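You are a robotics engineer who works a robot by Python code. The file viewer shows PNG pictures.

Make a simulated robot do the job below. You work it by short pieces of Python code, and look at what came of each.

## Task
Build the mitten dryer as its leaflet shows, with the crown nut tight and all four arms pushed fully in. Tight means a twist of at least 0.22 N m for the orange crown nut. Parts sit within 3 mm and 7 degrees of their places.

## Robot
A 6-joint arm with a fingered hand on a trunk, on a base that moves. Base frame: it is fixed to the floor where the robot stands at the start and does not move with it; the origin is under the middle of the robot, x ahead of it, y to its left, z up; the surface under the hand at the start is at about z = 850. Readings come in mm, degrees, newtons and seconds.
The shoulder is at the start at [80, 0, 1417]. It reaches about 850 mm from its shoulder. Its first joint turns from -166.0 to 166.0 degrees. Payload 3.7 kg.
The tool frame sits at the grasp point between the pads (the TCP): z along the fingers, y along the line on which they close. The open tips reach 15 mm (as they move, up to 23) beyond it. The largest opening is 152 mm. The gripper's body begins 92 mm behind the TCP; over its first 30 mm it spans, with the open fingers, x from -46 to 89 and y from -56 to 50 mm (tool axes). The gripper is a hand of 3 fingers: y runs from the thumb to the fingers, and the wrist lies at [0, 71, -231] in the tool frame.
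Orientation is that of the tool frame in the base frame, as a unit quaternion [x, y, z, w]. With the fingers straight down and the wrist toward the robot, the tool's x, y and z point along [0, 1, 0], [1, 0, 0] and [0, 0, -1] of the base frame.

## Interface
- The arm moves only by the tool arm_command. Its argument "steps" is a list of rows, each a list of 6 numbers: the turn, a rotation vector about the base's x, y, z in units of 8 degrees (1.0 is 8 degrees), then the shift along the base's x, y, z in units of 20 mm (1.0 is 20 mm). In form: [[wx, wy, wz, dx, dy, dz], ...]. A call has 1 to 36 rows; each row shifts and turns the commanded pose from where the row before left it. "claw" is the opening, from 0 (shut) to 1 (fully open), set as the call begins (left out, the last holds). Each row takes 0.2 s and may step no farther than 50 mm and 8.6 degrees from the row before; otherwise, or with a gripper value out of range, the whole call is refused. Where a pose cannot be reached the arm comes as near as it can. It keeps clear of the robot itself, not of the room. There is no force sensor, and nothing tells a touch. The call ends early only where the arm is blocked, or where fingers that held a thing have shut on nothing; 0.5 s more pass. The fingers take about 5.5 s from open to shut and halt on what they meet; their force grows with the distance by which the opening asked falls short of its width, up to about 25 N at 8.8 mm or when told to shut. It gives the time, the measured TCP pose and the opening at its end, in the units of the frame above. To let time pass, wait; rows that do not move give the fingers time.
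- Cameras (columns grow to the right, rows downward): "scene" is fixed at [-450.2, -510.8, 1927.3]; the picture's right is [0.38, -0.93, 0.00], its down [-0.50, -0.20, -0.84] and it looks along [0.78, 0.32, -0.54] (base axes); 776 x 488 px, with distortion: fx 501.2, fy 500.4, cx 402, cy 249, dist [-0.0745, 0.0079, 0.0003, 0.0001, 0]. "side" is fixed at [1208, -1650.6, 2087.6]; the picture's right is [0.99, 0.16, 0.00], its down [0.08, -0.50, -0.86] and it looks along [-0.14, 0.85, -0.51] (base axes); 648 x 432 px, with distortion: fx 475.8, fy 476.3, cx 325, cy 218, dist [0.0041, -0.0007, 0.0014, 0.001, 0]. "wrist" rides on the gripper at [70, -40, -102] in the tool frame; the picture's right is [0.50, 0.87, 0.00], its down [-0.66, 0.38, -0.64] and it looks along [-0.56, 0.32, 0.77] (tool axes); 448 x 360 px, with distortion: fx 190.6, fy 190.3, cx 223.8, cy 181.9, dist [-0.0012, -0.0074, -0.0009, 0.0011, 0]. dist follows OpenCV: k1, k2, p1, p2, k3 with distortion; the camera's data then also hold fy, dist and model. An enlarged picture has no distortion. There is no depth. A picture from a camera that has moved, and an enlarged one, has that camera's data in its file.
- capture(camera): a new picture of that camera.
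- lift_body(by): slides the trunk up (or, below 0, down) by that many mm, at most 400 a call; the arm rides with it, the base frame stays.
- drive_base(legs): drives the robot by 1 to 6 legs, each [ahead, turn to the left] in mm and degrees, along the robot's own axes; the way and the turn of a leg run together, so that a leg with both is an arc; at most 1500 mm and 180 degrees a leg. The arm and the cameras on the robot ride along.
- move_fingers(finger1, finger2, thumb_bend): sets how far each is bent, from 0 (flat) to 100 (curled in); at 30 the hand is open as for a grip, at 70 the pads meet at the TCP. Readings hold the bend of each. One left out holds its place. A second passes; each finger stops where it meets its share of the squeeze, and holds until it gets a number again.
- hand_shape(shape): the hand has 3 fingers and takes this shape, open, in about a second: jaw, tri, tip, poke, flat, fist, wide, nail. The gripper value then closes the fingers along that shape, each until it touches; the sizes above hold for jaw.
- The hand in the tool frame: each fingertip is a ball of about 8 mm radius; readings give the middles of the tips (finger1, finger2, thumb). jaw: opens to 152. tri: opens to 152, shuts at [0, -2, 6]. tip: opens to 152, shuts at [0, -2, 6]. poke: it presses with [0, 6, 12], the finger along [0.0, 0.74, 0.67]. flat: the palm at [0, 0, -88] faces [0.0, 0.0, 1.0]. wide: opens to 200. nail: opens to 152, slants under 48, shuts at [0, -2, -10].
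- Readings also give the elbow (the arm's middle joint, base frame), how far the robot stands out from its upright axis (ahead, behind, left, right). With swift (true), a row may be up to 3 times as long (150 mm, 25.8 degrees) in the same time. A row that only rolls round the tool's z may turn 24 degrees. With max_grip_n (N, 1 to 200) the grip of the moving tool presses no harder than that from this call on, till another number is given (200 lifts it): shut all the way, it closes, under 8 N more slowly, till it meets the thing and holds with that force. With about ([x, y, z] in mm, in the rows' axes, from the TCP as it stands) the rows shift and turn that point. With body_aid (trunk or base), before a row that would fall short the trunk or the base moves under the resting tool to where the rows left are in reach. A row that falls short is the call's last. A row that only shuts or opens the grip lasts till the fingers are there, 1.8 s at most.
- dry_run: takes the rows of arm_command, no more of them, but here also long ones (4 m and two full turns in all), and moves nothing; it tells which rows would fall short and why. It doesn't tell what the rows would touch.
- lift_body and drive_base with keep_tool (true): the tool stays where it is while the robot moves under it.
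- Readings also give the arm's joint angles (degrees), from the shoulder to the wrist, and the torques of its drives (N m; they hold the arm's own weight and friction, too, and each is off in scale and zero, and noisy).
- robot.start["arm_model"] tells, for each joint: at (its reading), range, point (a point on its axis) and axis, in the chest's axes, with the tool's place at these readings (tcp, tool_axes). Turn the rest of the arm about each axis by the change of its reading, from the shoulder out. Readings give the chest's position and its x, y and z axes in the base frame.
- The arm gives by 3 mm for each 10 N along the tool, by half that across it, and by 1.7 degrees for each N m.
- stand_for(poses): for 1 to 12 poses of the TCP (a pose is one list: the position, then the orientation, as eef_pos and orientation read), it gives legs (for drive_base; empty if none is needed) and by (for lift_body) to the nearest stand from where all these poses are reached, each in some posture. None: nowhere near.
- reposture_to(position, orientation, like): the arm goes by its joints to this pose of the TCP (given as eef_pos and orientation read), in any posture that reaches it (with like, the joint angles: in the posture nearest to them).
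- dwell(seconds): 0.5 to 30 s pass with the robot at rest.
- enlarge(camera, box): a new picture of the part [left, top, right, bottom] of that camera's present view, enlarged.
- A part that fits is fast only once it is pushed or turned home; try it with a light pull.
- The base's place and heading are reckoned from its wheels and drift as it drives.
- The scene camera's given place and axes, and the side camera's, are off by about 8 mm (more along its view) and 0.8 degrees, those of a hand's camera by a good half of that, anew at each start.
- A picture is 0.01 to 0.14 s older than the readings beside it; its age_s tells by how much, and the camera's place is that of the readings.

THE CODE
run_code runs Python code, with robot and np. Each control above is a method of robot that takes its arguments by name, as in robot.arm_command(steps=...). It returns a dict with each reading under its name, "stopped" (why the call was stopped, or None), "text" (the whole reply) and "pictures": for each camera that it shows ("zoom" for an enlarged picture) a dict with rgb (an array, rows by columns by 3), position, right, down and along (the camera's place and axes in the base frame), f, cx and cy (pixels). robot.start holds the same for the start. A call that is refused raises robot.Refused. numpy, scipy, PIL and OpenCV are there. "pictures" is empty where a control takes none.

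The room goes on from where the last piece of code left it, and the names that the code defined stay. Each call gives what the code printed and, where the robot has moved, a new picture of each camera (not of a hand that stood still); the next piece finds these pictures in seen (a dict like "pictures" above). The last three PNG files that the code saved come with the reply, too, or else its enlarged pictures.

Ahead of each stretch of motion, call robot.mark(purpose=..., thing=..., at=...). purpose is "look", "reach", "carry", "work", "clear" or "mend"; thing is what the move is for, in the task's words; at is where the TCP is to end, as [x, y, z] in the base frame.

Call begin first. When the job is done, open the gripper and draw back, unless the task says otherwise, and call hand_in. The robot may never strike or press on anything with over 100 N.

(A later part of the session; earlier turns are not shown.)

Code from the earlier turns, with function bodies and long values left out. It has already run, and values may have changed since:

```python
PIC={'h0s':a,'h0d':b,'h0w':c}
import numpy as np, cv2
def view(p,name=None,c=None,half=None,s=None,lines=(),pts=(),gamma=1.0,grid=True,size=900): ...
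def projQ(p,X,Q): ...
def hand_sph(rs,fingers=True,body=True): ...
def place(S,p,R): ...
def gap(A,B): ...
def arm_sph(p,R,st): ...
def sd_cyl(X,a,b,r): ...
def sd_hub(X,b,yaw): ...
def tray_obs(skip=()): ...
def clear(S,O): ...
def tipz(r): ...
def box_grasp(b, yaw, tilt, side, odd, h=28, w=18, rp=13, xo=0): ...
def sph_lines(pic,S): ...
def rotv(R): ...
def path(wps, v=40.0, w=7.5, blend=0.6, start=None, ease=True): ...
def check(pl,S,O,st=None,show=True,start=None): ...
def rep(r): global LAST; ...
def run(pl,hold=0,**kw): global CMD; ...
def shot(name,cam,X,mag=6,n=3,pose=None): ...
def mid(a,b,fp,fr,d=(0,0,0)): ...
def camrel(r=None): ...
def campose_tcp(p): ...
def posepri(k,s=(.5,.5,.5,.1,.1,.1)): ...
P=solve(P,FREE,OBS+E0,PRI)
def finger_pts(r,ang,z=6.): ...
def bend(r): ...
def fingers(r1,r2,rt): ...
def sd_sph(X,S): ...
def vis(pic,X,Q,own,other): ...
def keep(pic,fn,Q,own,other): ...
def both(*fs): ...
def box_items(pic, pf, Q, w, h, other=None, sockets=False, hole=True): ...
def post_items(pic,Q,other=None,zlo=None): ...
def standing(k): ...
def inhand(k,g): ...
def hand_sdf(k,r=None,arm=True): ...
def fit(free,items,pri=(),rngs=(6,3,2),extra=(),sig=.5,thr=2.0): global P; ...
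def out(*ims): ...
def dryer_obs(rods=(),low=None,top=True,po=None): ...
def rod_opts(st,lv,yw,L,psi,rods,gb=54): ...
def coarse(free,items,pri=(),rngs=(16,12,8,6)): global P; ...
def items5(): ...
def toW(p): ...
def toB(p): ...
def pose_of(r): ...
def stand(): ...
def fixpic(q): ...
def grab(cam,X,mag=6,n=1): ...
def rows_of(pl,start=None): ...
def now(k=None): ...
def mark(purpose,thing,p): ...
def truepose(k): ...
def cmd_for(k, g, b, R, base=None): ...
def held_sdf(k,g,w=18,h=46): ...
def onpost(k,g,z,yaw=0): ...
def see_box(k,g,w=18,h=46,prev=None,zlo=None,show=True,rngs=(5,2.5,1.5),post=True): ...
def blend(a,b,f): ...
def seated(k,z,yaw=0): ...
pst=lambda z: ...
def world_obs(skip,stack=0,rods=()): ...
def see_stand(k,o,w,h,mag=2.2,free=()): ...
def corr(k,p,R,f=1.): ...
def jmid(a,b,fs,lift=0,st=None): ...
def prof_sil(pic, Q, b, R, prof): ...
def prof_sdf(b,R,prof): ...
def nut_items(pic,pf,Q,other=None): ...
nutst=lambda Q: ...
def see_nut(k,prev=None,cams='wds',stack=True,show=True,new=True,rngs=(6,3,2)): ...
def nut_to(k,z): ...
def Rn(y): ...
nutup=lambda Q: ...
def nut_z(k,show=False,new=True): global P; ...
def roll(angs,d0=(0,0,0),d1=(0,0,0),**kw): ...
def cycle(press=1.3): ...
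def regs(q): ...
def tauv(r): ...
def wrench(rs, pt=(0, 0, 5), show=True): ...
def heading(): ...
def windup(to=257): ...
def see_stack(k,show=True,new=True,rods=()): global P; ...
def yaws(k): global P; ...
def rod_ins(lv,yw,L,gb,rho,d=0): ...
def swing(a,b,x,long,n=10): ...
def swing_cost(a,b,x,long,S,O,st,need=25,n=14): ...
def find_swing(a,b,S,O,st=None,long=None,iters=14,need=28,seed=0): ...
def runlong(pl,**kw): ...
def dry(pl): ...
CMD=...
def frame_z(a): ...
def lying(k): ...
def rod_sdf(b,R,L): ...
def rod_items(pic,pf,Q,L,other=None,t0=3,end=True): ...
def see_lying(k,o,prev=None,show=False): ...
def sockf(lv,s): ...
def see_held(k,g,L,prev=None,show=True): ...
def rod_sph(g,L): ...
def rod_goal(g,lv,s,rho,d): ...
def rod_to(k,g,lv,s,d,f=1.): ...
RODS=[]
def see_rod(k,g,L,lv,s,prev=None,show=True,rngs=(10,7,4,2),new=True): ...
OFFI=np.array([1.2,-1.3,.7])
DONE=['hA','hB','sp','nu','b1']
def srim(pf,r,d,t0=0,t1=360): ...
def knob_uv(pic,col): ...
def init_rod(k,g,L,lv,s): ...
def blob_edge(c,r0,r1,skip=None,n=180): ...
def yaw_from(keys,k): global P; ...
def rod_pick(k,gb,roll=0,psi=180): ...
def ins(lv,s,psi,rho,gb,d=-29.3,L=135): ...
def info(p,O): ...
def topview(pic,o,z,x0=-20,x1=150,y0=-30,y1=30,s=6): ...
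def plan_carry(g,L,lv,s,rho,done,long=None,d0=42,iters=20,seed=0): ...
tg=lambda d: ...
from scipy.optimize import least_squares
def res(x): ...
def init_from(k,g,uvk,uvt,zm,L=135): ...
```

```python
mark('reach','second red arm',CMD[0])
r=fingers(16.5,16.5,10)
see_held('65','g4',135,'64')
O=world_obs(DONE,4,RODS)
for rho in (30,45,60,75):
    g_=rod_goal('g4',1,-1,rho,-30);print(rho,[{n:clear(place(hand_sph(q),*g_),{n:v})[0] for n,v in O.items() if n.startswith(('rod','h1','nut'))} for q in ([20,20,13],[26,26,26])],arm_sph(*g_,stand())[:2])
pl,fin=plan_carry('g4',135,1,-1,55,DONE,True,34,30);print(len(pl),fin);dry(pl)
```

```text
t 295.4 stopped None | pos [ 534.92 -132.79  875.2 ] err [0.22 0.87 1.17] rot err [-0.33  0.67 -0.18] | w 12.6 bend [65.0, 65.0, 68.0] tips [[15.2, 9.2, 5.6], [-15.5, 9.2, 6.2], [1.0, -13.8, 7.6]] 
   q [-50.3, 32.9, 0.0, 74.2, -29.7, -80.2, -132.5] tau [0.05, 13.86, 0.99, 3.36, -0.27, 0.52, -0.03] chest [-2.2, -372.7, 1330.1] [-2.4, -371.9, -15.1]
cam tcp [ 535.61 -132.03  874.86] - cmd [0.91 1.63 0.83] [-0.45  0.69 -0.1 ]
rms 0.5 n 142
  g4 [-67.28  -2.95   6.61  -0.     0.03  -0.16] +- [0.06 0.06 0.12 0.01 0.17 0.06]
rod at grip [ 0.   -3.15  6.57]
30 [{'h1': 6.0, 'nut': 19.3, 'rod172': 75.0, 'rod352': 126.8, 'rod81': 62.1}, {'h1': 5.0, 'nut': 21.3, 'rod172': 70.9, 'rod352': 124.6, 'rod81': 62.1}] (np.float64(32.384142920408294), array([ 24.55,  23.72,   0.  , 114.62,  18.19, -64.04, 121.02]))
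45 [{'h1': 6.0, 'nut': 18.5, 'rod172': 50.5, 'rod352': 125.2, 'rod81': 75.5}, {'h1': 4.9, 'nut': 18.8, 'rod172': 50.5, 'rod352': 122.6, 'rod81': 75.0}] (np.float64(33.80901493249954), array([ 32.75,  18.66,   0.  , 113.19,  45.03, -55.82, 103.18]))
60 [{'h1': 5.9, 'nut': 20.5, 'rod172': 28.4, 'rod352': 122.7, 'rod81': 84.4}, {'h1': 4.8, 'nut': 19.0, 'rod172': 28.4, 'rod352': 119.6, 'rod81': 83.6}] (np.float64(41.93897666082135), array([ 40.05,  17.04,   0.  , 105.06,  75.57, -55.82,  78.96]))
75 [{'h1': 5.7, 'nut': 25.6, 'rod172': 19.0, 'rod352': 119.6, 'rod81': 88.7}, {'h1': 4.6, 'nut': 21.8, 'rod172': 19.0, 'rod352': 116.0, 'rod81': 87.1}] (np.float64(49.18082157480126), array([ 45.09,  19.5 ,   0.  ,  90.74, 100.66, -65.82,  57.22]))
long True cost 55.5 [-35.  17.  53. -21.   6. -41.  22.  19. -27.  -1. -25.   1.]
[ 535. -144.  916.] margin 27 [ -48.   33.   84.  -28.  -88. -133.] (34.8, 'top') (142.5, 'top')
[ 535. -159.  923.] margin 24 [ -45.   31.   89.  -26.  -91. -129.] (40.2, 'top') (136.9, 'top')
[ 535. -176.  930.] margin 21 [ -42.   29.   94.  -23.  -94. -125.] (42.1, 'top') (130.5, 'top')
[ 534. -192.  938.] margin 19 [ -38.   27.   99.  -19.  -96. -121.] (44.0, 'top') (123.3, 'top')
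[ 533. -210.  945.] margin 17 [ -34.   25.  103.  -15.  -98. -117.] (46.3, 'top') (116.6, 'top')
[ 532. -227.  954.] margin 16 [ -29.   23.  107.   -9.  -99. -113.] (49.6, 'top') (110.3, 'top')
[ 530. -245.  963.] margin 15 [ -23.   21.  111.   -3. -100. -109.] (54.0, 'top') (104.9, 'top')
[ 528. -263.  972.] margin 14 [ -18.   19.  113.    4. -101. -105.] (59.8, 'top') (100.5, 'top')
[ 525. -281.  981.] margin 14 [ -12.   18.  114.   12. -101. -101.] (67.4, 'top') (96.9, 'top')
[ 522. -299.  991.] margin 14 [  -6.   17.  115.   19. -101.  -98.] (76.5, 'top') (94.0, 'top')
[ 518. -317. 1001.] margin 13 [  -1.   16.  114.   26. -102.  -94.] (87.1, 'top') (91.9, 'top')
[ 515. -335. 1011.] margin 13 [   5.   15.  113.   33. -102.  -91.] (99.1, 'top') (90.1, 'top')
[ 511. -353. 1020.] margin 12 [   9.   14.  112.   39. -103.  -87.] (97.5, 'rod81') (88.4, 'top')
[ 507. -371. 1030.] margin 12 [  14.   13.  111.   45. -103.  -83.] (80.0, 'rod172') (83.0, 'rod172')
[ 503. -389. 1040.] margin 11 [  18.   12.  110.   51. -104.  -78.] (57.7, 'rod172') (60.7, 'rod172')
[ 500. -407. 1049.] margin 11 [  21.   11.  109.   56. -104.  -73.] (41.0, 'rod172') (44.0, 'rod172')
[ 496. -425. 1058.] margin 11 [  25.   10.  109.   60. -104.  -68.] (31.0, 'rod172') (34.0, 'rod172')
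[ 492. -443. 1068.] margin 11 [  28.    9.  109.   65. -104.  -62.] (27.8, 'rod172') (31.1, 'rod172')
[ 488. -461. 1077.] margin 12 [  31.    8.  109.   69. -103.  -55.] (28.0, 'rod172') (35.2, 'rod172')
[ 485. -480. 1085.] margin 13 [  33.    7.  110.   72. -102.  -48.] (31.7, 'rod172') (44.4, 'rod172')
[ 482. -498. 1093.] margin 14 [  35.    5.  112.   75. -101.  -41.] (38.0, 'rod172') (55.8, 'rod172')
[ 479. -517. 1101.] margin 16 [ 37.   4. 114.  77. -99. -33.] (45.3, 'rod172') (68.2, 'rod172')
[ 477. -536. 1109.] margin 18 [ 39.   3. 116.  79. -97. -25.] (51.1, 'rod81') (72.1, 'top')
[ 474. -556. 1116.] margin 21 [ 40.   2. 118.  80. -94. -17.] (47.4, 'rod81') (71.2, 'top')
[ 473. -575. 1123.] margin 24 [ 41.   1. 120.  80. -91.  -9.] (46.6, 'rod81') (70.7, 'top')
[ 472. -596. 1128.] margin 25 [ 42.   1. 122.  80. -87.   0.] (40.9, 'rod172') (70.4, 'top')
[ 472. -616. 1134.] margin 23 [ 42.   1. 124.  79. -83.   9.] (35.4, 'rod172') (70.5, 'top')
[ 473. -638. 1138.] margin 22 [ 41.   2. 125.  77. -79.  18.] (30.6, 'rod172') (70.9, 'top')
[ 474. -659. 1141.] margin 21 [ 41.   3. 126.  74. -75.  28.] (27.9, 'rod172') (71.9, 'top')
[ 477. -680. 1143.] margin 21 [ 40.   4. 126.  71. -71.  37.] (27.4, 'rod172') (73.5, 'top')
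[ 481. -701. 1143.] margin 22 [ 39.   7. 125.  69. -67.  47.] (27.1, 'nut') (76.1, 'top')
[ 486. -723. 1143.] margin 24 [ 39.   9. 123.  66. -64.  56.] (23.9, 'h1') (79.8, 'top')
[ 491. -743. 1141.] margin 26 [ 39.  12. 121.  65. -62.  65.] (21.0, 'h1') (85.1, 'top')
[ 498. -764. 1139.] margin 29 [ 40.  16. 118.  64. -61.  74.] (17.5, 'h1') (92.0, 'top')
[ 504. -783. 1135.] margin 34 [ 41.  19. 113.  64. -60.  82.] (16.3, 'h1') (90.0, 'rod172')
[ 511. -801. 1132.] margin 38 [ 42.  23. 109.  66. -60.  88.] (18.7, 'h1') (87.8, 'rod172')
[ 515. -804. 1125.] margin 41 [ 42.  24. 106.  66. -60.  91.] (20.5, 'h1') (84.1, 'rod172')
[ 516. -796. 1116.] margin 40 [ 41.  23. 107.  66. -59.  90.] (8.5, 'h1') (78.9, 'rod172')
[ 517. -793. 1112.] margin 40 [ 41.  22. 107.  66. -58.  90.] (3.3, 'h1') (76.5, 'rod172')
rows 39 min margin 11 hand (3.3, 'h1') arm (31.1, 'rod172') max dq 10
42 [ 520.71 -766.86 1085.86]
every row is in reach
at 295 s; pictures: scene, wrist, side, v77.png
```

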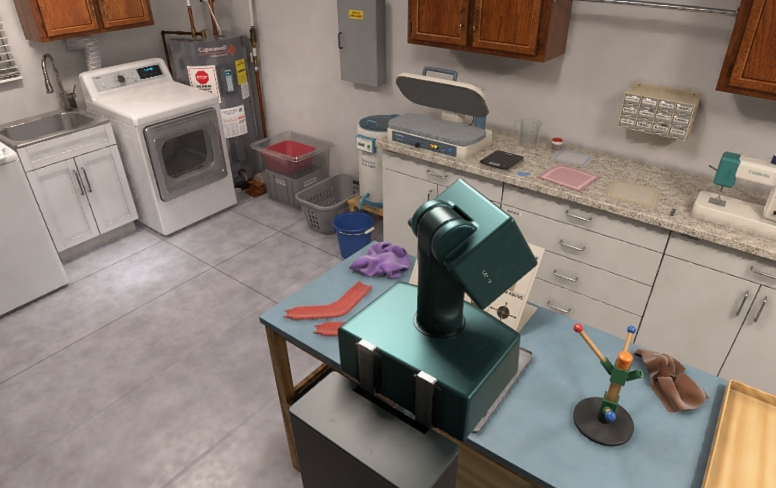

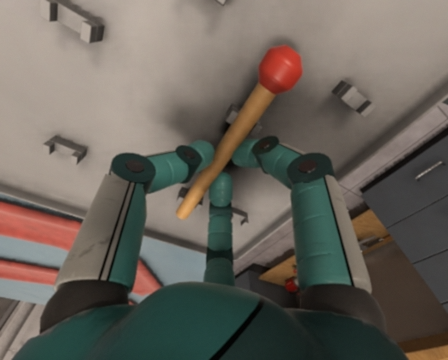

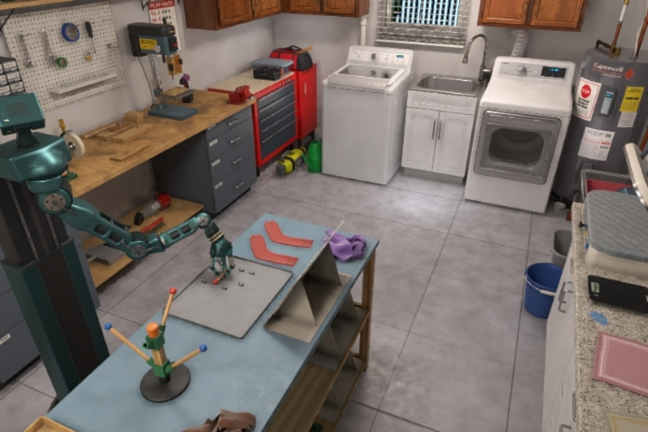

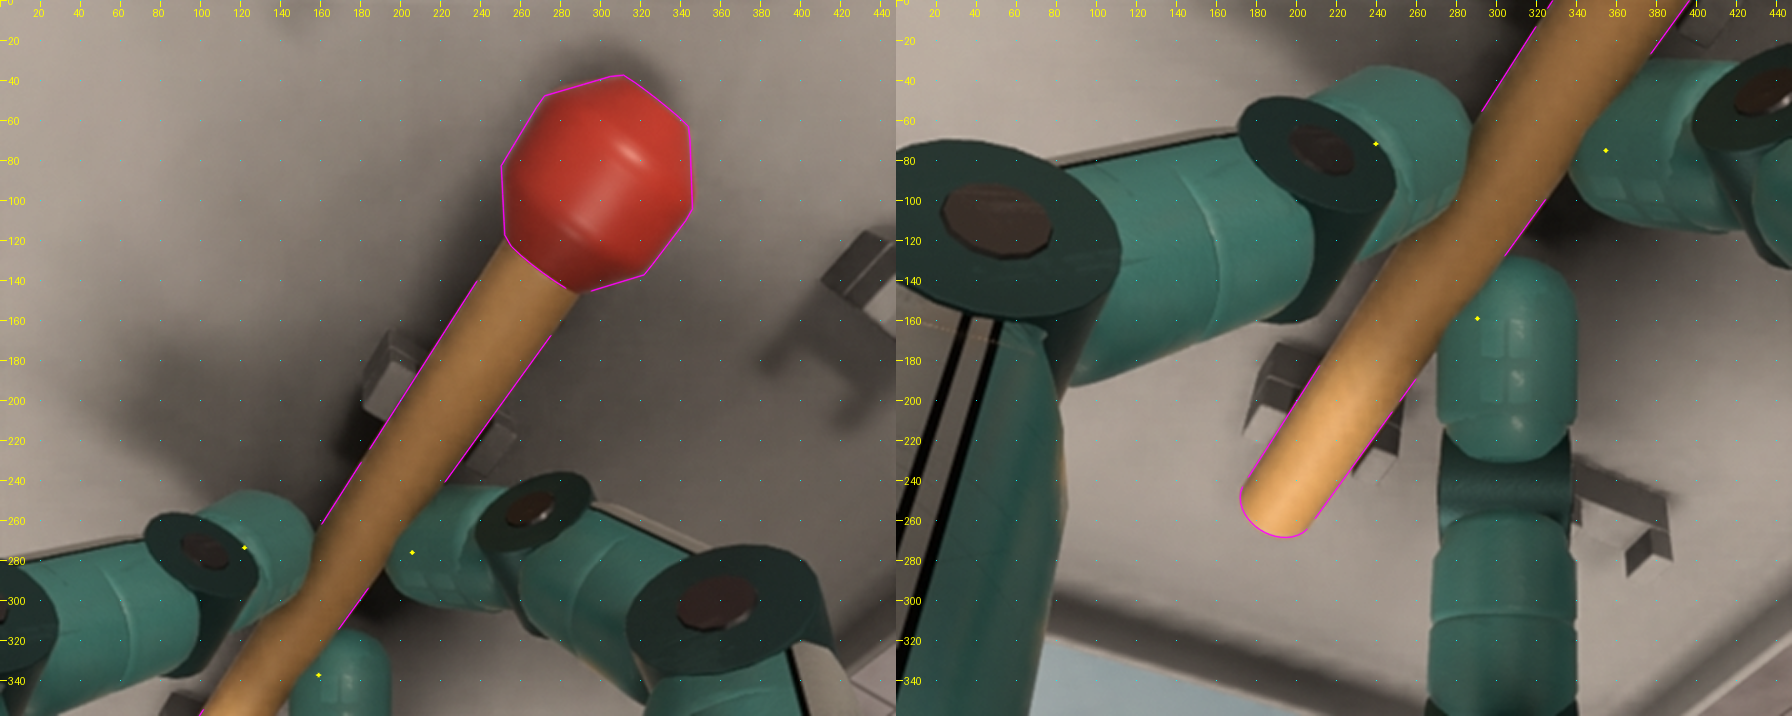

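```python
O=world_obs(DONE,4,RODS);S=np.vstack([hand_sph([19,19,14]),rod_sph('g4',135)]);up=(CMD[0]+[0,0,38],CMD[1]);st=stand()
Od={k:v for k,v in O.items() if k!='top'};Ot={'top':O['top']}
rho=42;f=lambda d:(rod_goal('g4',1,-1,rho,d)[0]-OFFI,rod_goal('g4',1,-1,rho,d)[1]);b_=f(48)
def cost(x):
    W=swing(up,b_,x,True,22);c=0;pv=up;d0=None
    for w in W:
        w=w[:2];t=arm_sph(*w,st)
        if t[1] is None: c+=200;continue
        X=place(S,*w);c+=.03*max(24-t[0],0)**2+.02*max(45-clear(X,Od)[0],0)**2+.02*max(60-clear(t[2],Od)[0],0)**2+.02*max(32-clear(X,Ot)[0],0)**2
        c+=max(np.linalg.norm(w[0]-pv[0])/42,np.linalg.norm(rotv(w[1]@pv[1].T))/8.4)+np.linalg.norm(w[0]-pv[0])/100;pv=w
    return c
import time;t0=time.time()
rng=np.random.default_rng(1);x=np.array([20,10,100,0,0,-40,10,10,-15,0,-10,0.]);sg=np.array([20.]*6+[7.]*6)
for it in range(14):
    X=np.vstack([x,x+sg*rng.standard_normal((23,12))]);c=np.array([cost(v) for v in X]);o=np.argsort(c)[:6];sg=.6*sg+.4*np.sqrt(((X[o]-x)**2).mean(0));x=X[o].mean(0)
print(cost(x),x.round(),time.time()-t0)
W=swing(up,b_,x,True,14);pl=path([(*up,14)]+list(W)+[(*f(9),14)],v=42,w=8.4,blend=.5);check(pl[3:],S,O,start=pl[2]);print(len(pl));dry(pl)
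```

```text
45.589920674954065 [-54. -32. 112.  10.  -9. -70.  18.   6. -30.  21. -14.   3.] 11.030529499053955
[ 534. -141.  915.] margin 28 [ -48.   32.   85.  -27.  -87. -134.] (33.8, 'top') (140.2, 'top')
[ 533. -153.  922.] margin 26 [ -45.   29.   91.  -22.  -89. -131.] (37.1, 'top') (130.7, 'top')
[ 531. -165.  929.] margin 25 [ -41.   27.   97.  -17.  -90. -128.] (36.4, 'top') (121.8, 'top')
[ 530. -178.  935.] margin 25 [ -37.   24.  101.  -12.  -90. -124.] (36.3, 'top') (113.6, 'top')
[ 529. -190.  942.] margin 25 [ -32.   21.  106.   -6.  -90. -120.] (36.5, 'top') (105.7, 'top')
[ 527. -203.  949.] margin 27 [ -28.   18.  109.   -0.  -88. -116.] (37.5, 'top') (97.9, 'top')
[ 526. -216.  956.] margin 29 [ -23.   15.  112.    6.  -86. -113.] (39.4, 'top') (90.8, 'top')
[ 524. -229.  963.] margin 32 [ -18.   12.  114.   12.  -83. -110.] (42.4, 'top') (84.8, 'top')
[ 522. -243.  971.] margin 32 [ -14.    9.  115.   19.  -79. -107.] (46.6, 'top') (79.8, 'top')
[ 520. -257.  979.] margin 32 [  -9.    6.  115.   26.  -75. -106.] (52.2, 'top') (75.8, 'top')
[ 518. -272.  988.] margin 33 [  -5.    4.  114.   33.  -71. -105.] (57.4, 'top') (72.8, 'top')
[ 516. -287.  997.] margin 34 [  -1.    1.  113.   40.  -67. -105.] (50.1, 'top') (70.7, 'top')
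[ 513. -302. 1006.] margin 35 [   3.   -1.  112.   47.  -64. -105.] (45.4, 'top') (69.4, 'top')
[ 510. -319. 1017.] margin 37 [   6.   -3.  110.   55.  -61. -105.] (43.4, 'top') (68.6, 'top')
[ 507. -336. 1028.] margin 38 [   9.   -4.  109.   62.  -58. -105.] (43.3, 'top') (68.2, 'top')
[ 504. -355. 1039.] margin 40 [  11.   -6.  107.   69.  -55. -106.] (44.9, 'top') (68.1, 'top')
[ 499. -375. 1052.] margin 41 [  13.   -7.  106.   76.  -53. -105.] (50.0, 'top') (68.2, 'top')
[ 495. -395. 1066.] margin 42 [  14.   -8.  105.   83.  -50. -104.] (58.9, 'top') (68.4, 'top')
[ 490. -418. 1081.] margin 41 [  15.   -9.  106.   88.  -47. -102.] (71.3, 'top') (68.7, 'top')
[ 484. -442. 1097.] margin 40 [ 16. -10. 107.  92. -44. -98.] (78.7, 'top') (69.2, 'top')
[ 479. -469. 1114.] margin 38 [ 16. -11. 109.  95. -41. -93.] (62.3, 'rod81') (69.7, 'top')
[ 473. -497. 1131.] margin 36 [ 17. -12. 111.  97. -37. -86.] (56.3, 'rod81') (70.1, 'top')
[ 468. -527. 1148.] margin 33 [ 17. -12. 114.  96. -32. -77.] (57.1, 'rod81') (70.1, 'top')
[ 463. -558. 1163.] margin 31 [ 18. -12. 116.  93. -28. -66.] (66.1, 'rod81') (69.8, 'top')
[ 460. -588. 1175.] margin 29 [ 18. -10. 118.  88. -24. -53.] (59.7, 'rod81') (69.1, 'top')
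[ 459. -617. 1184.] margin 28 [ 18.  -8. 119.  80. -20. -38.] (55.9, 'rod81') (68.4, 'top')
[ 459. -643. 1190.] margin 27 [ 18.  -6. 120.  72. -18. -21.] (55.8, 'rod81') (68.1, 'top')
[ 462. -666. 1192.] margin 27 [ 18.  -4. 120.  60. -16.  -2.] (52.9, 'rod172') (68.3, 'top')
[ 465. -686. 1191.] margin 27 [ 18.  -2. 120.  49. -16.  18.] (51.2, 'rod172') (69.0, 'top')
[ 469. -704. 1189.] margin 26 [ 19.   1. 121.  38. -18.  37.] (51.2, 'rod172') (70.2, 'top')
[ 473. -721. 1185.] margin 26 [ 20.   3. 121.  31. -22.  53.] (51.7, 'nut') (72.0, 'top')
[ 478. -736. 1181.] margin 25 [ 21.   5. 122.  27. -26.  65.] (48.9, 'nut') (74.5, 'top')
[ 483. -750. 1176.] margin 24 [ 23.   8. 123.  26. -32.  75.] (46.7, 'nut') (78.0, 'top')
[ 488. -764. 1170.] margin 24 [ 25.  11. 123.  27. -38.  83.] (45.7, 'nut') (82.9, 'top')
[ 494. -777. 1164.] margin 25 [ 27.  15. 122.  29. -44.  91.] (43.4, 'h1') (89.7, 'top')
[ 500. -790. 1158.] margin 27 [ 30.  19. 120.  32. -51.  97.] (41.3, 'h1') (93.4, 'rod172')
[ 505. -802. 1151.] margin 30 [ 33.  23. 117.  36. -57. 102.] (40.9, 'h1') (93.0, 'rod172')
[ 511. -813. 1144.] margin 34 [ 36.  27. 113.  41. -62. 107.] (41.0, 'h1') (91.7, 'rod172')
[ 514. -814. 1136.] margin 36 [ 37.  28. 111.  43. -64. 108.] (35.2, 'h1') (89.2, 'rod172')
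[ 516. -805. 1126.] margin 35 [ 36.  27. 112.  42. -63. 108.] (21.8, 'h1') (86.2, 'rod172')
[ 517. -796. 1117.] margin 35 [ 35.  25. 112.  41. -62. 108.] (9.4, 'h1') (83.8, 'rod172')
[ 517. -792. 1114.] margin 34 [ 34.  24. 113.  41. -61. 108.] (4.3, 'h1') (82.3, 'rod172')
rows 42 min margin 24 hand (4.3, 'h1') arm (68.1, 'top') max dq 20
45
every row is in reach
at 295 s; pictures: scene, wrist, side
```

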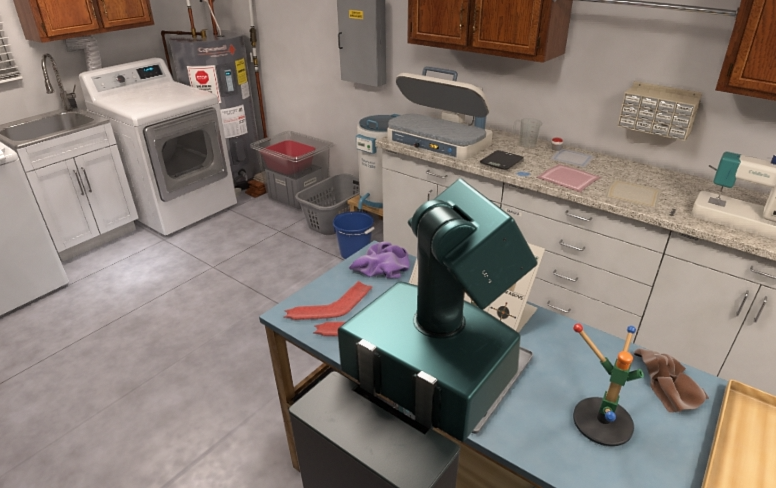

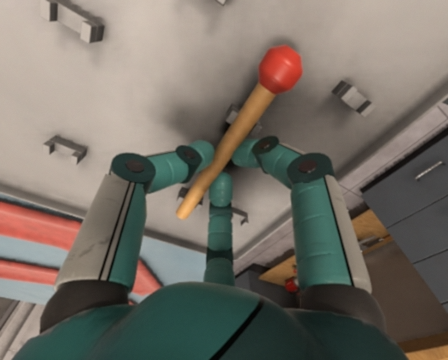

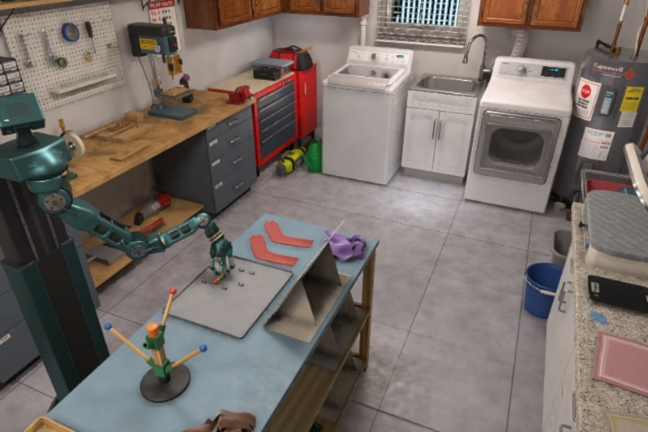

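```python
def cost(x):
    W=swing(up,b_,x,True,22);c=0;pv=up
    for w in W:
        w=w[:2];t=arm_sph(*w,st)
        if t[1] is None: c+=200;continue
        X=place(S,*w);c+=.03*max(21-t[0],0)**2+.02*max(43-clear(X,Od)[0],0)**2+.02*max(55-clear(t[2],Od)[0],0)**2+.02*max(32-clear(X,Ot)[0],0)**2
        c+=.03*max(t[1][5]+34,0)**2+.05*max(-3-t[1][1],0)**2
        c+=max(np.linalg.norm(w[0]-pv[0])/42,np.linalg.norm(rotv(w[1]@pv[1].T))/8.4)+np.linalg.norm(w[0]-pv[0])/100;pv=w
    return c
sg=np.array([18.]*6+[6.]*6)
for it in range(36):
    X=np.vstack([x,x+sg*rng.standard_normal((27,12))]);c=np.array([cost(v) for v in X]);o=np.argsort(c)[:6];sg=.7*sg+.3*np.sqrt(((X[o]-x)**2).mean(0))*1.1;x=X[o].mean(0)
print(cost(x),x.round())
W=swing(up,b_,x,True,14);pl=path([(*up,14)]+list(W)+[(*f(9),14)],v=42,w=8.4,blend=.5);check(pl[3:],S,O,start=pl[2]);print(len(pl));dry(pl)
```

```text
43.80572734559098 [-64. -30. 105.  12.   3. -38.  16.  12. -37.  16.  -9.  -4.]
[ 533. -141.  915.] margin 28 [ -48.   32.   85.  -26.  -87. -135.] (34.1, 'top') (141.2, 'top')
[ 531. -154.  922.] margin 25 [ -44.   30.   90.  -20.  -90. -132.] (36.8, 'top') (133.7, 'top')
[ 529. -167.  928.] margin 23 [ -39.   28.   95.  -13.  -92. -129.] (36.1, 'top') (126.5, 'top')
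[ 527. -180.  934.] margin 22 [ -34.   26.   99.   -7.  -93. -126.] (36.0, 'top') (119.7, 'top')
[ 524. -193.  940.] margin 22 [ -30.   24.  102.   -0.  -93. -123.] (36.5, 'top') (113.0, 'top')
[ 522. -207.  947.] margin 22 [ -24.   22.  104.    7.  -93. -120.] (37.9, 'top') (106.5, 'top')
[ 519. -221.  954.] margin 23 [ -19.   19.  106.   15.  -92. -117.] (40.5, 'top') (100.6, 'top')
[ 516. -235.  961.] margin 25 [ -14.   17.  106.   22.  -90. -114.] (44.3, 'top') (95.3, 'top')
[ 513. -250.  969.] margin 26 [  -9.   15.  106.   29.  -89. -112.] (49.6, 'top') (90.8, 'top')
[ 510. -265.  978.] margin 28 [  -4.   13.  105.   37.  -87. -111.] (56.9, 'top') (86.9, 'top')
[ 507. -281.  987.] margin 29 [   0.   11.  104.   44.  -86. -109.] (54.2, 'top') (83.6, 'top')
[ 504. -298.  997.] margin 30 [   5.   10.  103.   51.  -85. -108.] (49.5, 'top') (81.0, 'top')
[ 500. -315. 1007.] margin 31 [   9.    9.  101.   57.  -84. -107.] (47.7, 'top') (79.0, 'top')
[ 496. -334. 1019.] margin 31 [  12.    7.   99.   64.  -84. -105.] (47.6, 'top') (77.2, 'top')
[ 492. -353. 1031.] margin 31 [  16.    6.   97.   70.  -84. -103.] (49.5, 'top') (67.5, 'rod172')
[ 487. -375. 1045.] margin 31 [  19.    5.   96.   76.  -84. -100.] (55.4, 'top') (62.0, 'rod172')
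[ 482. -396. 1059.] margin 31 [ 22.   4.  96.  81. -84. -96.] (58.2, 'rod172') (61.7, 'rod172')
[ 477. -420. 1075.] margin 30 [ 24.   3.  96.  85. -85. -90.] (58.7, 'rod172') (63.1, 'rod172')
[ 472. -445. 1092.] margin 30 [ 27.   2.  97.  89. -85. -83.] (60.9, 'rod172') (66.4, 'rod172')
[ 467. -471. 1109.] margin 31 [ 30.   1. 100.  92. -84. -75.] (64.4, 'rod172') (70.3, 'rod172')
[ 462. -498. 1126.] margin 32 [ 32.  -0. 103.  95. -83. -66.] (47.9, 'rod81') (69.7, 'top')
[ 458. -526. 1143.] margin 34 [ 35.  -1. 106.  97. -81. -56.] (42.1, 'rod81') (69.3, 'top')
[ 454. -555. 1158.] margin 36 [ 37.  -2. 110.  97. -79. -46.] (43.3, 'rod81') (69.0, 'top')
[ 452. -582. 1171.] margin 34 [ 39.  -2. 113.  97. -75. -35.] (50.1, 'rod172') (69.0, 'top')
[ 451. -609. 1182.] margin 31 [ 40.  -1. 116.  96. -72. -24.] (45.6, 'rod172') (69.1, 'top')
[ 452. -635. 1189.] margin 28 [ 41.  -1. 119.  93. -67. -13.] (44.0, 'rod172') (69.4, 'top')
[ 455. -659. 1193.] margin 26 [ 40.   0. 121.  90. -63.  -2.] (43.8, 'rod172') (70.0, 'top')
[ 458. -681. 1194.] margin 24 [ 40.   1. 123.  85. -59.  10.] (44.6, 'rod172') (70.8, 'top')
[ 463. -701. 1193.] margin 23 [ 39.   3. 124.  79. -55.  22.] (46.3, 'rod172') (72.2, 'top')
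[ 468. -720. 1190.] margin 22 [ 38.   5. 125.  73. -52.  36.] (46.3, 'nut') (74.4, 'top')
[ 474. -738. 1185.] margin 22 [ 37.   8. 125.  66. -51.  49.] (44.5, 'nut') (77.8, 'top')
[ 481. -754. 1178.] margin 23 [ 36.  11. 124.  59. -52.  63.] (43.2, 'nut') (82.7, 'top')
[ 488. -769. 1171.] margin 24 [ 36.  14. 123.  53. -53.  75.] (43.0, 'nut') (89.3, 'top')
[ 495. -784. 1163.] margin 26 [ 36.  18. 121.  48. -56.  87.] (43.6, 'nut') (98.4, 'top')
[ 502. -799. 1154.] margin 30 [ 36.  23. 117.  45. -60.  97.] (41.5, 'h1') (97.6, 'rod172')
[ 510. -812. 1146.] margin 34 [ 37.  27. 113.  44. -63. 105.] (41.2, 'h1') (93.5, 'rod172')
[ 514. -814. 1136.] margin 36 [ 37.  28. 111.  43. -64. 108.] (35.6, 'h1') (89.5, 'rod172')
[ 516. -805. 1127.] margin 35 [ 36.  27. 112.  42. -63. 108.] (22.3, 'h1') (86.3, 'rod172')
[ 517. -796. 1118.] margin 35 [ 35.  25. 112.  41. -62. 108.] (9.5, 'h1') (83.8, 'rod172')
[ 517. -792. 1114.] margin 34 [ 34.  24. 113.  41. -61. 108.] (4.3, 'h1') (82.3, 'rod172')
rows 40 min margin 22 hand (4.3, 'h1') arm (61.7, 'rod172') max dq 14
43
every row is in reach
at 295 s; pictures: scene, wrist, side
```

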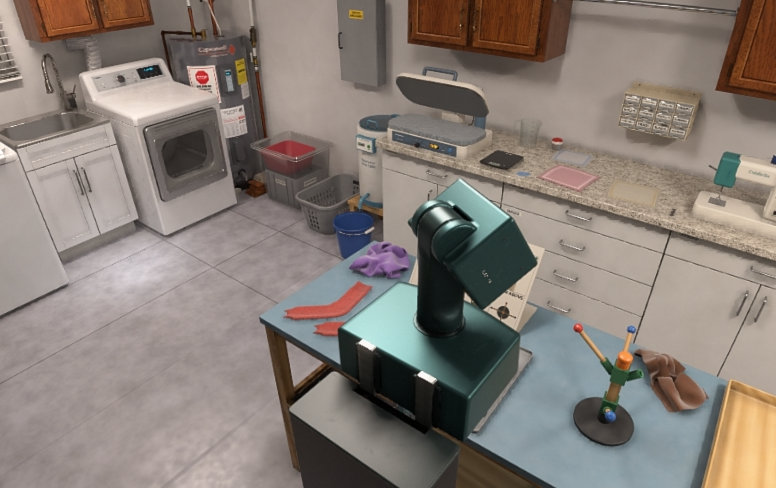

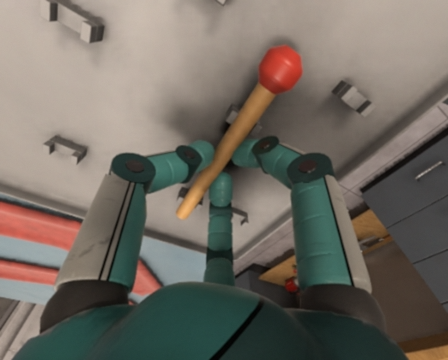

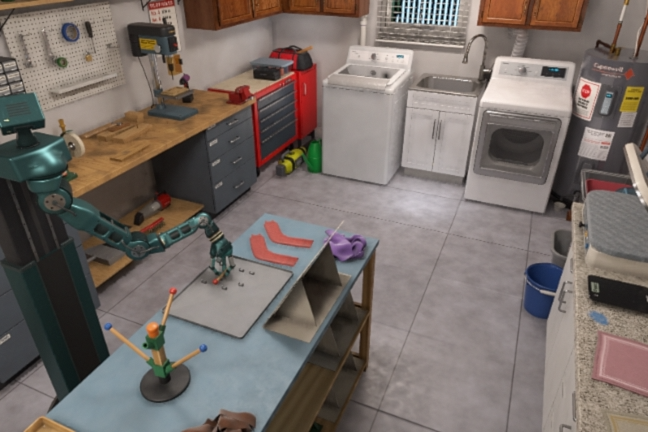

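```python
fin=f(-29.3)[0];mark('carry','second red arm',fin)
r=run(pl[:7]);g0=P['g4'].copy()
see_held('66','g4',135,'65',show=False)
if r['stopped'] is None and np.abs(P['g4']-g0)[:3].max()<5:
    r=run(pl[7:])
    P['e_x']=np.array([-1.2,-1,.5,0,0,0]);see_held('67','g4',135,'x',show=False);see_rod('67','g4',135,1,-1,new=False)
```

```text
t 297.3 stopped None | pos [ 526.12 -179.71  935.5 ] err [-0.46  0.43  1.75] rot err [-0.37  0.71  0.31] | w 12.6 bend [65.0, 65.0, 68.0] tips [[15.2, 9.2, 5.6], [-15.5, 9.2, 6.2], [1.0, -13.8, 7.6]] 
   q [-34.4, 26.8, 0.0, 97.8, -6.9, -93.6, -126.3] tau [-0.12, 12.88, 1.25, 3.12, 0.14, 0.45, -0.06] chest [-2.4, -371.9, 1330.0] [-2.4, -371.9, -15.1]
cam tcp [ 526.41 -178.76  936.62] - cmd [-0.17  1.38  2.87] [-0.36  0.8   0.32]
rms 0.44 n 145
  g4 [-67.35  -2.92   6.4   -0.    -0.47  -0.04] +- [0.06 0.06 0.12 0.01 0.17 0.06]
rod at grip [ 0.   -2.97  6.95]
t 305.4 stopped None | pos [ 517.71 -791.63 1115.3 ] err [0.24 0.78 1.45] rot err [-0.62  0.12 -0.63] | w 12.6 bend [65.0, 65.0, 68.0] tips [[15.2, 9.2, 5.6], [-15.5, 9.2, 6.2], [1.0, -13.8, 7.6]] 
   q [33.9, 24.3, 0.0, 113.2, 39.7, -61.0, 108.6] tau [-0.56, 12.52, 1.18, 3.53, 0.67, 0.95, -0.19] chest [-2.6, -373.2, 1329.3] [-2.4, -371.9, -15.1]
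cam tcp [ 518.15 -791.83 1114.72] - cmd [0.68 0.58 0.87] [-0.53  0.14 -0.73]
rms 0.41 n 142
  g4 [-67.37  -2.99   6.36  -0.    -0.43  -0.03] +- [0.06 0.06 0.12 0.01 0.17 0.06]
rod at grip [ 0.   -3.03  6.87]
rms 0.45 n 616
  g4 [-67.38  -2.95   6.39  -0.    -0.43  -0.05] +- [0.05 0.05 0.09 0.01 0.1  0.04]
  e_67 [-0.71 -0.83  1.38  0.09  0.04 -0.  ] +- [0.08 0.12 0.14 0.08 0.09 0.09]
  po [ 539.33 -698.84   -6.32] +- [0.05 0.05 0.08]
DEPTH -9.51 off (side,up) [-1.19  1.2 ] angle [-0.23  0.04] true-cmd [-0.04 -0.25  2.25] at grip [ 0.   -3.    6.89]
force: push -0.8 side 0.9 up -0.4
at 305 s; pictures: scene, wrist, side, v78.png
```

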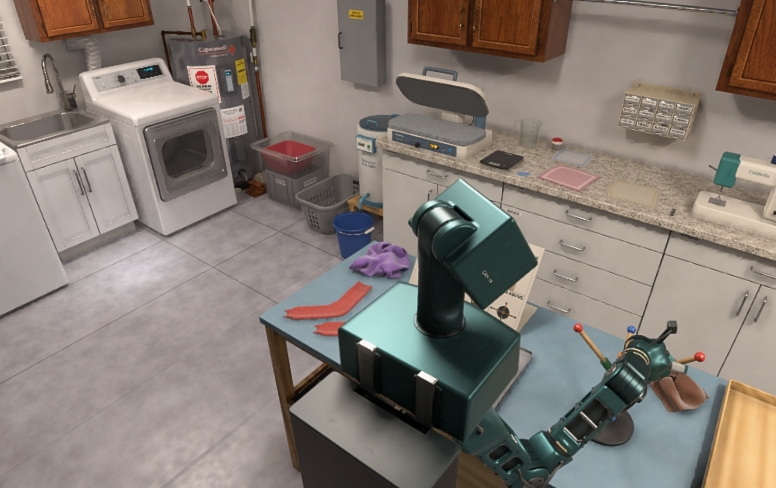

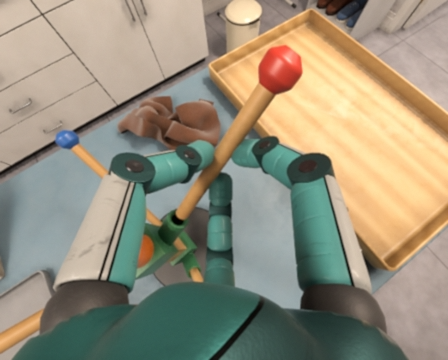

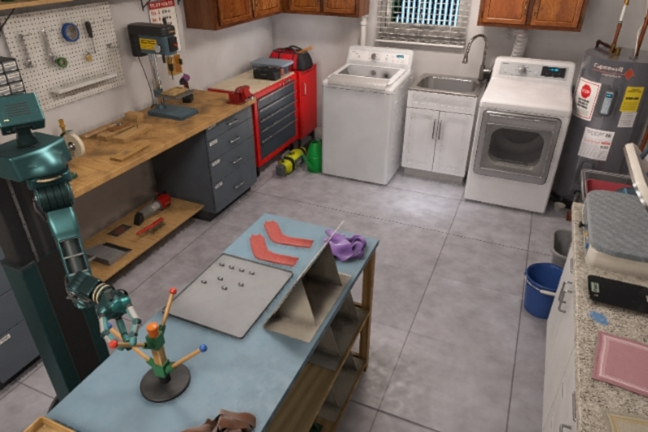

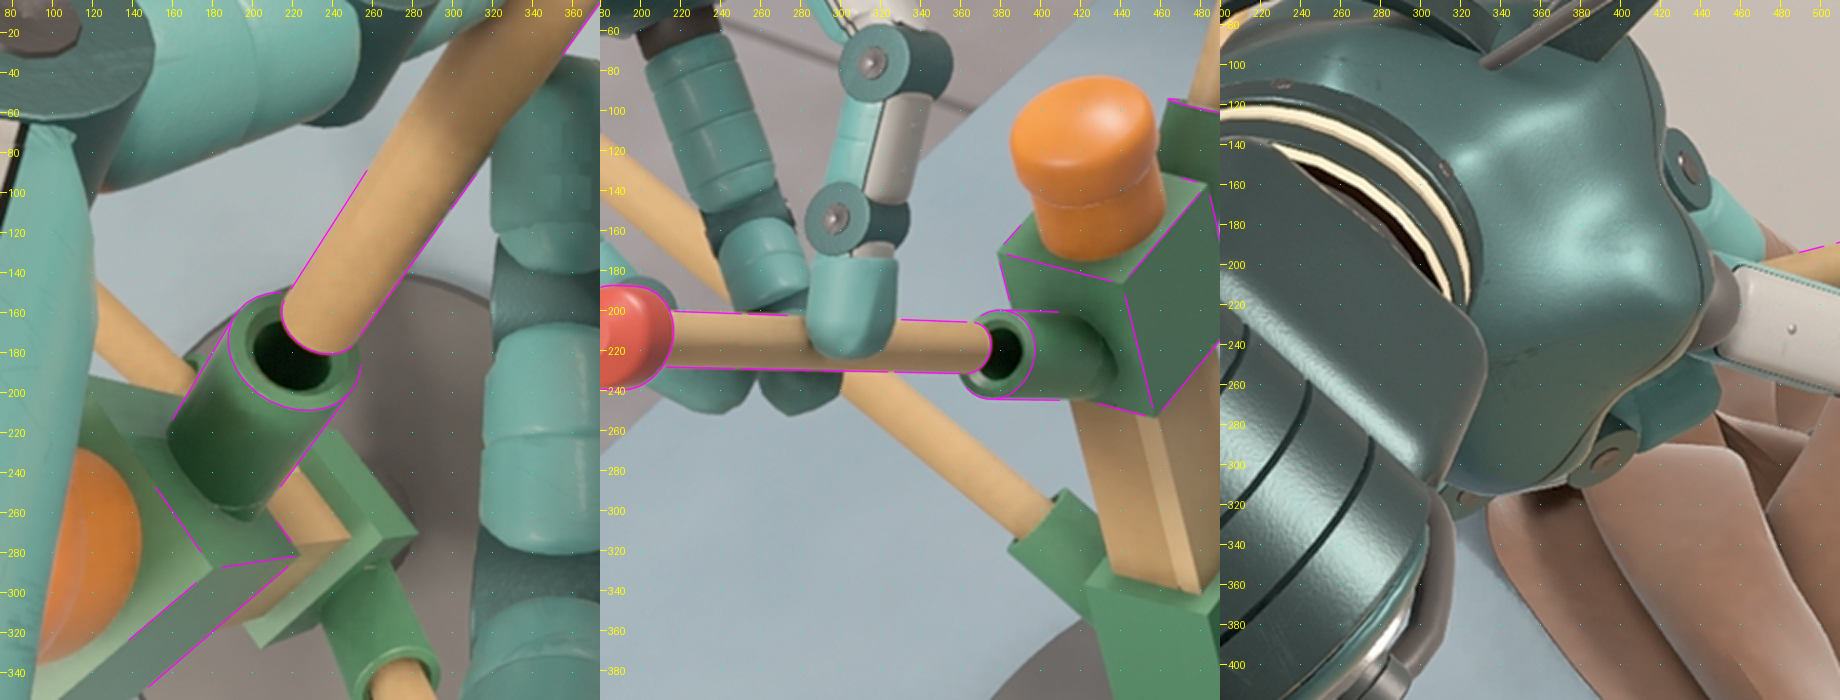

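```python
tg=lambda d:rod_to('67','g4',1,-1,d)
mark('work','second red arm',tg(-29.3)[0])
pl=path([(*tg(3.5),4),(*tg(-5),3),(*tg(-22),7),(*tg(-31.8),4)],blend=.3);print(len(pl))
r=run(pl)
see_rod('68','g4',135,1,-1,'67')
```

```text
11
t 308.1 stopped None | pos [ 524.15 -765.21 1086.2 ] err [ 1.2  -0.62  2.42] rot err [-0.58 -0.1  -0.54] | w 12.7 bend [65.0, 66.0, 68.0] tips [[15.2, 9.2, 5.6], [-15.5, 9.2, 6.2], [1.0, -13.8, 7.6]] 
   q [30.6, 19.2, 0.0, 114.1, 38.0, -56.3, 107.5] tau [-1.56, 8.64, 0.25, 2.26, 1.1, 0.12, 0.2] chest [-2.8, -373.1, 1331.0] [-2.4, -371.9, -15.1]
cam tcp [ 523.43 -765.5  1086.06] - cmd [ 0.48 -0.91  2.27] [-0.61 -0.06 -0.63]
rms 0.59 n 552
  g4 [-66.89  -3.12   6.4   -0.    -0.58   0.11] +- [0.05 0.1  0.2  0.01 0.12 0.06]
  e_68 [-0.49 -1.17  1.    0.13  0.04  0.04] +- [0.08 0.09 0.16 0.08 0.08 0.09]
  po [ 539.36 -698.87   -6.18] +- [0.06 0.06 0.09]
DEPTH 29.31 off (side,up) [ 0.4  -0.42] angle [-0.16 -0.2 ] true-cmd [-0.01 -2.08  3.27] at grip [ 0.   -2.99  7.08]
force: push 3.5 side 0.8 up -1.7
at 308 s; pictures: scene, wrist, side, v79.png
```

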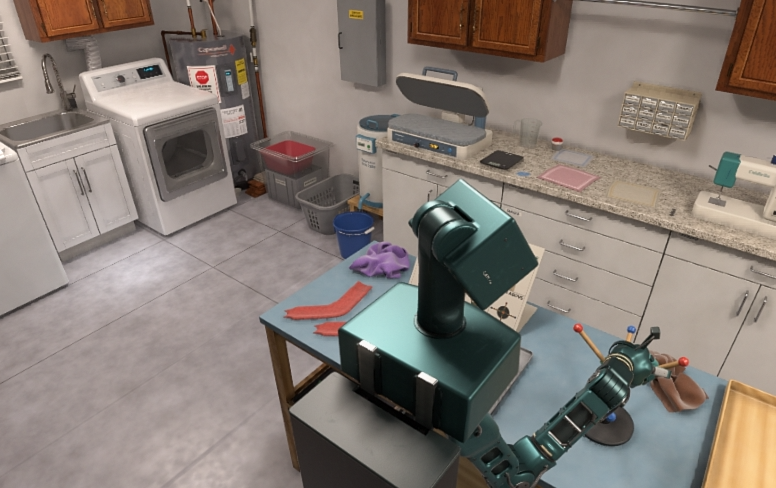

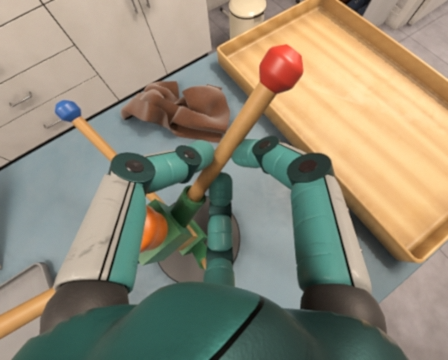

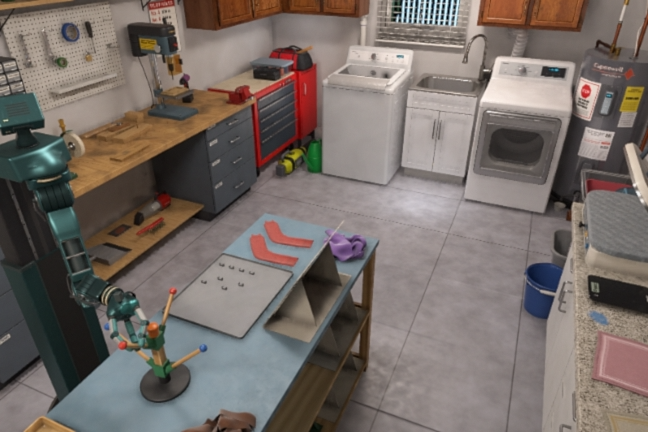

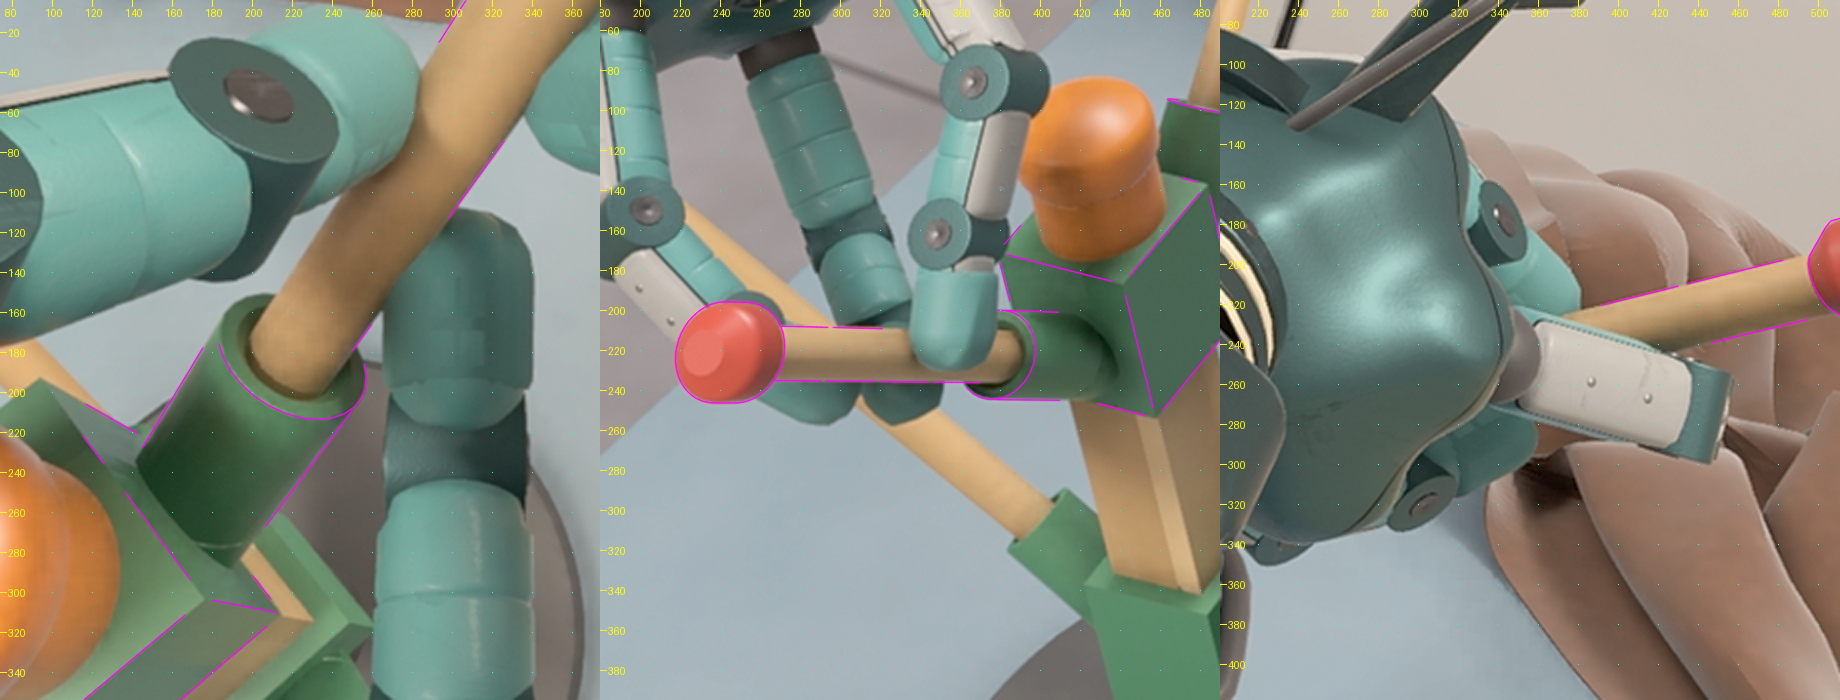

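```python
YU=P['po'][2]+P['yB'];YL=P['po'][2]+P['yA'];RODS[:]=[(0,YL+180,190),(0,YL,190),(1,YU+90,135),(1,YU+270,135)]
m,a=sockf(1,-1)(P);O=world_obs(DONE,4,RODS);Od={k:v for k,v in O.items() if k!='top'};S=hand_sph([28,28,28])
rel=[(CMD[0]+a*d+CMD[1][:,1]*y,CMD[1]) for d,y in ((.5,0),(1.3,.8),(2.,2.),(2.2,3.))]
back=(rel[-1][0]-CMD[1][:,2]*36+CMD[1][:,1]*3+a*9,CMD[1])
for e in ([490,-790,1230],[470,-800,1220],[500,-820,1240],[510,-800,1250],[480,-850,1230]):
    end=(np.array(e,float),CMD[1]);pl=path([(*back,16),end],v=34,blend=.5,start=rel[-1]);t=arm_sph(*end,stand())
    print(e,round(t[0]),t[1].round(),[clear(place(S,*x),Od)[0] for x in rel+pl],clear(t[2],Od));dry(rel+pl)
```

```text
[490, -790, 1230] 24 [ 37.  38.   0. 123.  39. -81. 123.] [2.4, 3.2, 4.4, 5.4, 5.8, 11.3, 22.4, 29.4, 37.1, 47.0, 59.0, 66.0] (115.3, 'rod173')
every row is in reach
[470, -800, 1220] 24 [ 41.  36.   0. 123.  43. -80. 121.] [2.4, 3.2, 4.4, 5.4, 5.8, 11.1, 21.6, 31.1, 39.1, 48.4, 59.6, 66.1] (126.6, 'rod173')
every row is in reach
[500, -820, 1240] 32 [ 39.  42.   0. 115.  41. -78. 120.] [2.4, 3.2, 4.4, 5.4, 5.7, 10.5, 20.4, 26.4, 26.3, 30.6, 38.3, 55.2, 63.3] (105.8, 'rod173')
every row is in reach
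[510, -800, 1250] 29 [ 36.  43.   0. 118.  38. -80. 123.] [2.4, 3.2, 4.4, 5.4, 5.7, 10.7, 21.0, 27.0, 28.9, 38.4, 48.7, 65.8, 73.9] (99.3, 'rod173')
every row is in reach
[480, -850, 1230] 35 [ 44.  42.   0. 112.  46. -77. 116.] [2.4, 3.2, 4.4, 5.4, 5.8, 11.0, 20.9, 25.6, 26.1, 27.0, 37.8, 57.6, 65.8] (116.7, 'rod173')
every row is in reach
at 308 s; pictures: scene, wrist, side
```

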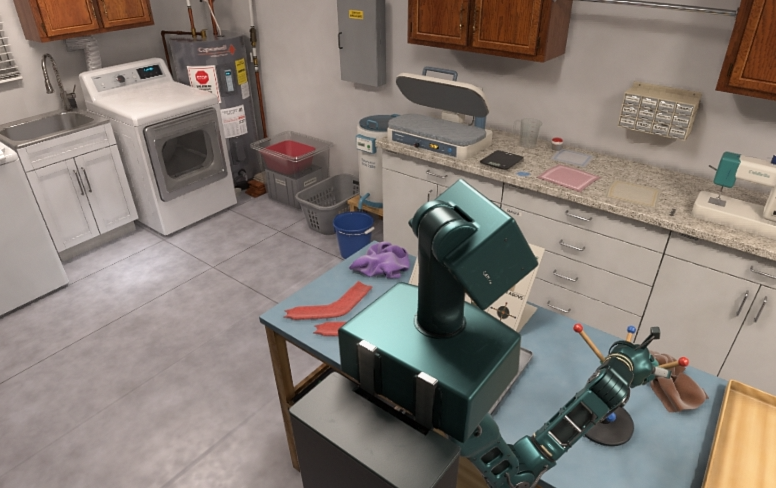

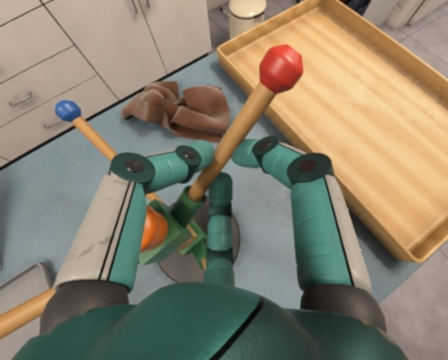

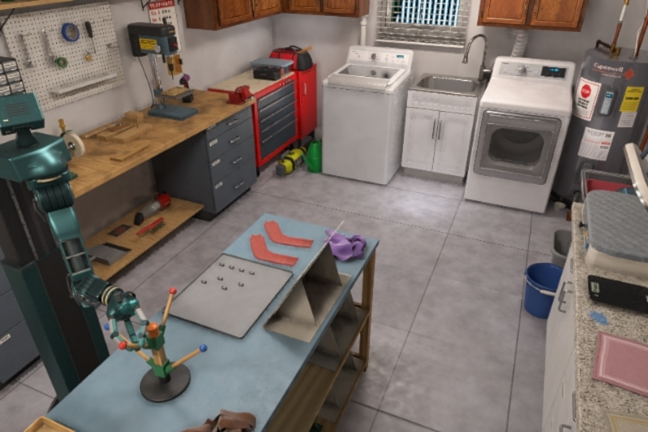

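```python
end=(np.array([470,-812,1275.]),CMD[1]);pl=path([(*back,16),end],v=34,blend=.5,start=rel[-1]);t=arm_sph(*end,stand())
print(round(t[0]),t[1].round(),[clear(place(S,*x),Od)[0] for x in rel+pl]);assert dry(rel+pl) and t[0]>15
mark('clear','second red arm',end[0])
r=run(rel+pl,claw=0.27)
see_stack('69',rods=RODS)
```

```text
26 [ 42.  46.   0. 121.  43. -86. 126.] [2.4, 3.2, 4.4, 5.4, 5.7, 10.7, 20.9, 30.7, 36.6, 47.4, 58.7, 78.4, 99.3, 108.0]
every row is in reach
t 312.3 stopped None | pos [ 471.45 -812.53 1276.8 ] err [ 1.45 -0.53  1.8 ] rot err [-0.3   0.18 -0.38] | w 42.3 bend [59.0, 59.0, 59.0] tips [[24.7, 14.9, 6.3], [-25.3, 14.2, 6.2], [0.5, -29.3, 6.1]] 
   q [41.8, 46.1, 0.0, 120.6, 42.3, -86.0, 125.6] tau [-0.75, 13.79, 1.41, 1.37, 0.33, 1.08, -0.19] chest [-2.3, -372.6, 1330.9] [-2.4, -371.9, -15.1]
cam tcp [ 472.94 -812.53 1277.89] - cmd [ 2.94 -0.53  2.89] [-0.27  0.08 -0.37]
rms 0.73 n 522
  po [ 539.51 -698.92   -6.18] +- [0.04 0.04 0.  ]
  zA 899.88 +- 0.07
  yA -0.9 +- 0.1
  zS 946.03 +- 0.14
  yS 0.19 +- 0.31
  zB 1016.2 +- 0.06
  yB -1.86 +- 0.12
yaws: lower -7.08 spacer -5.99 upper -8.04
at 312 s; pictures: scene, wrist, side, v80.png
```

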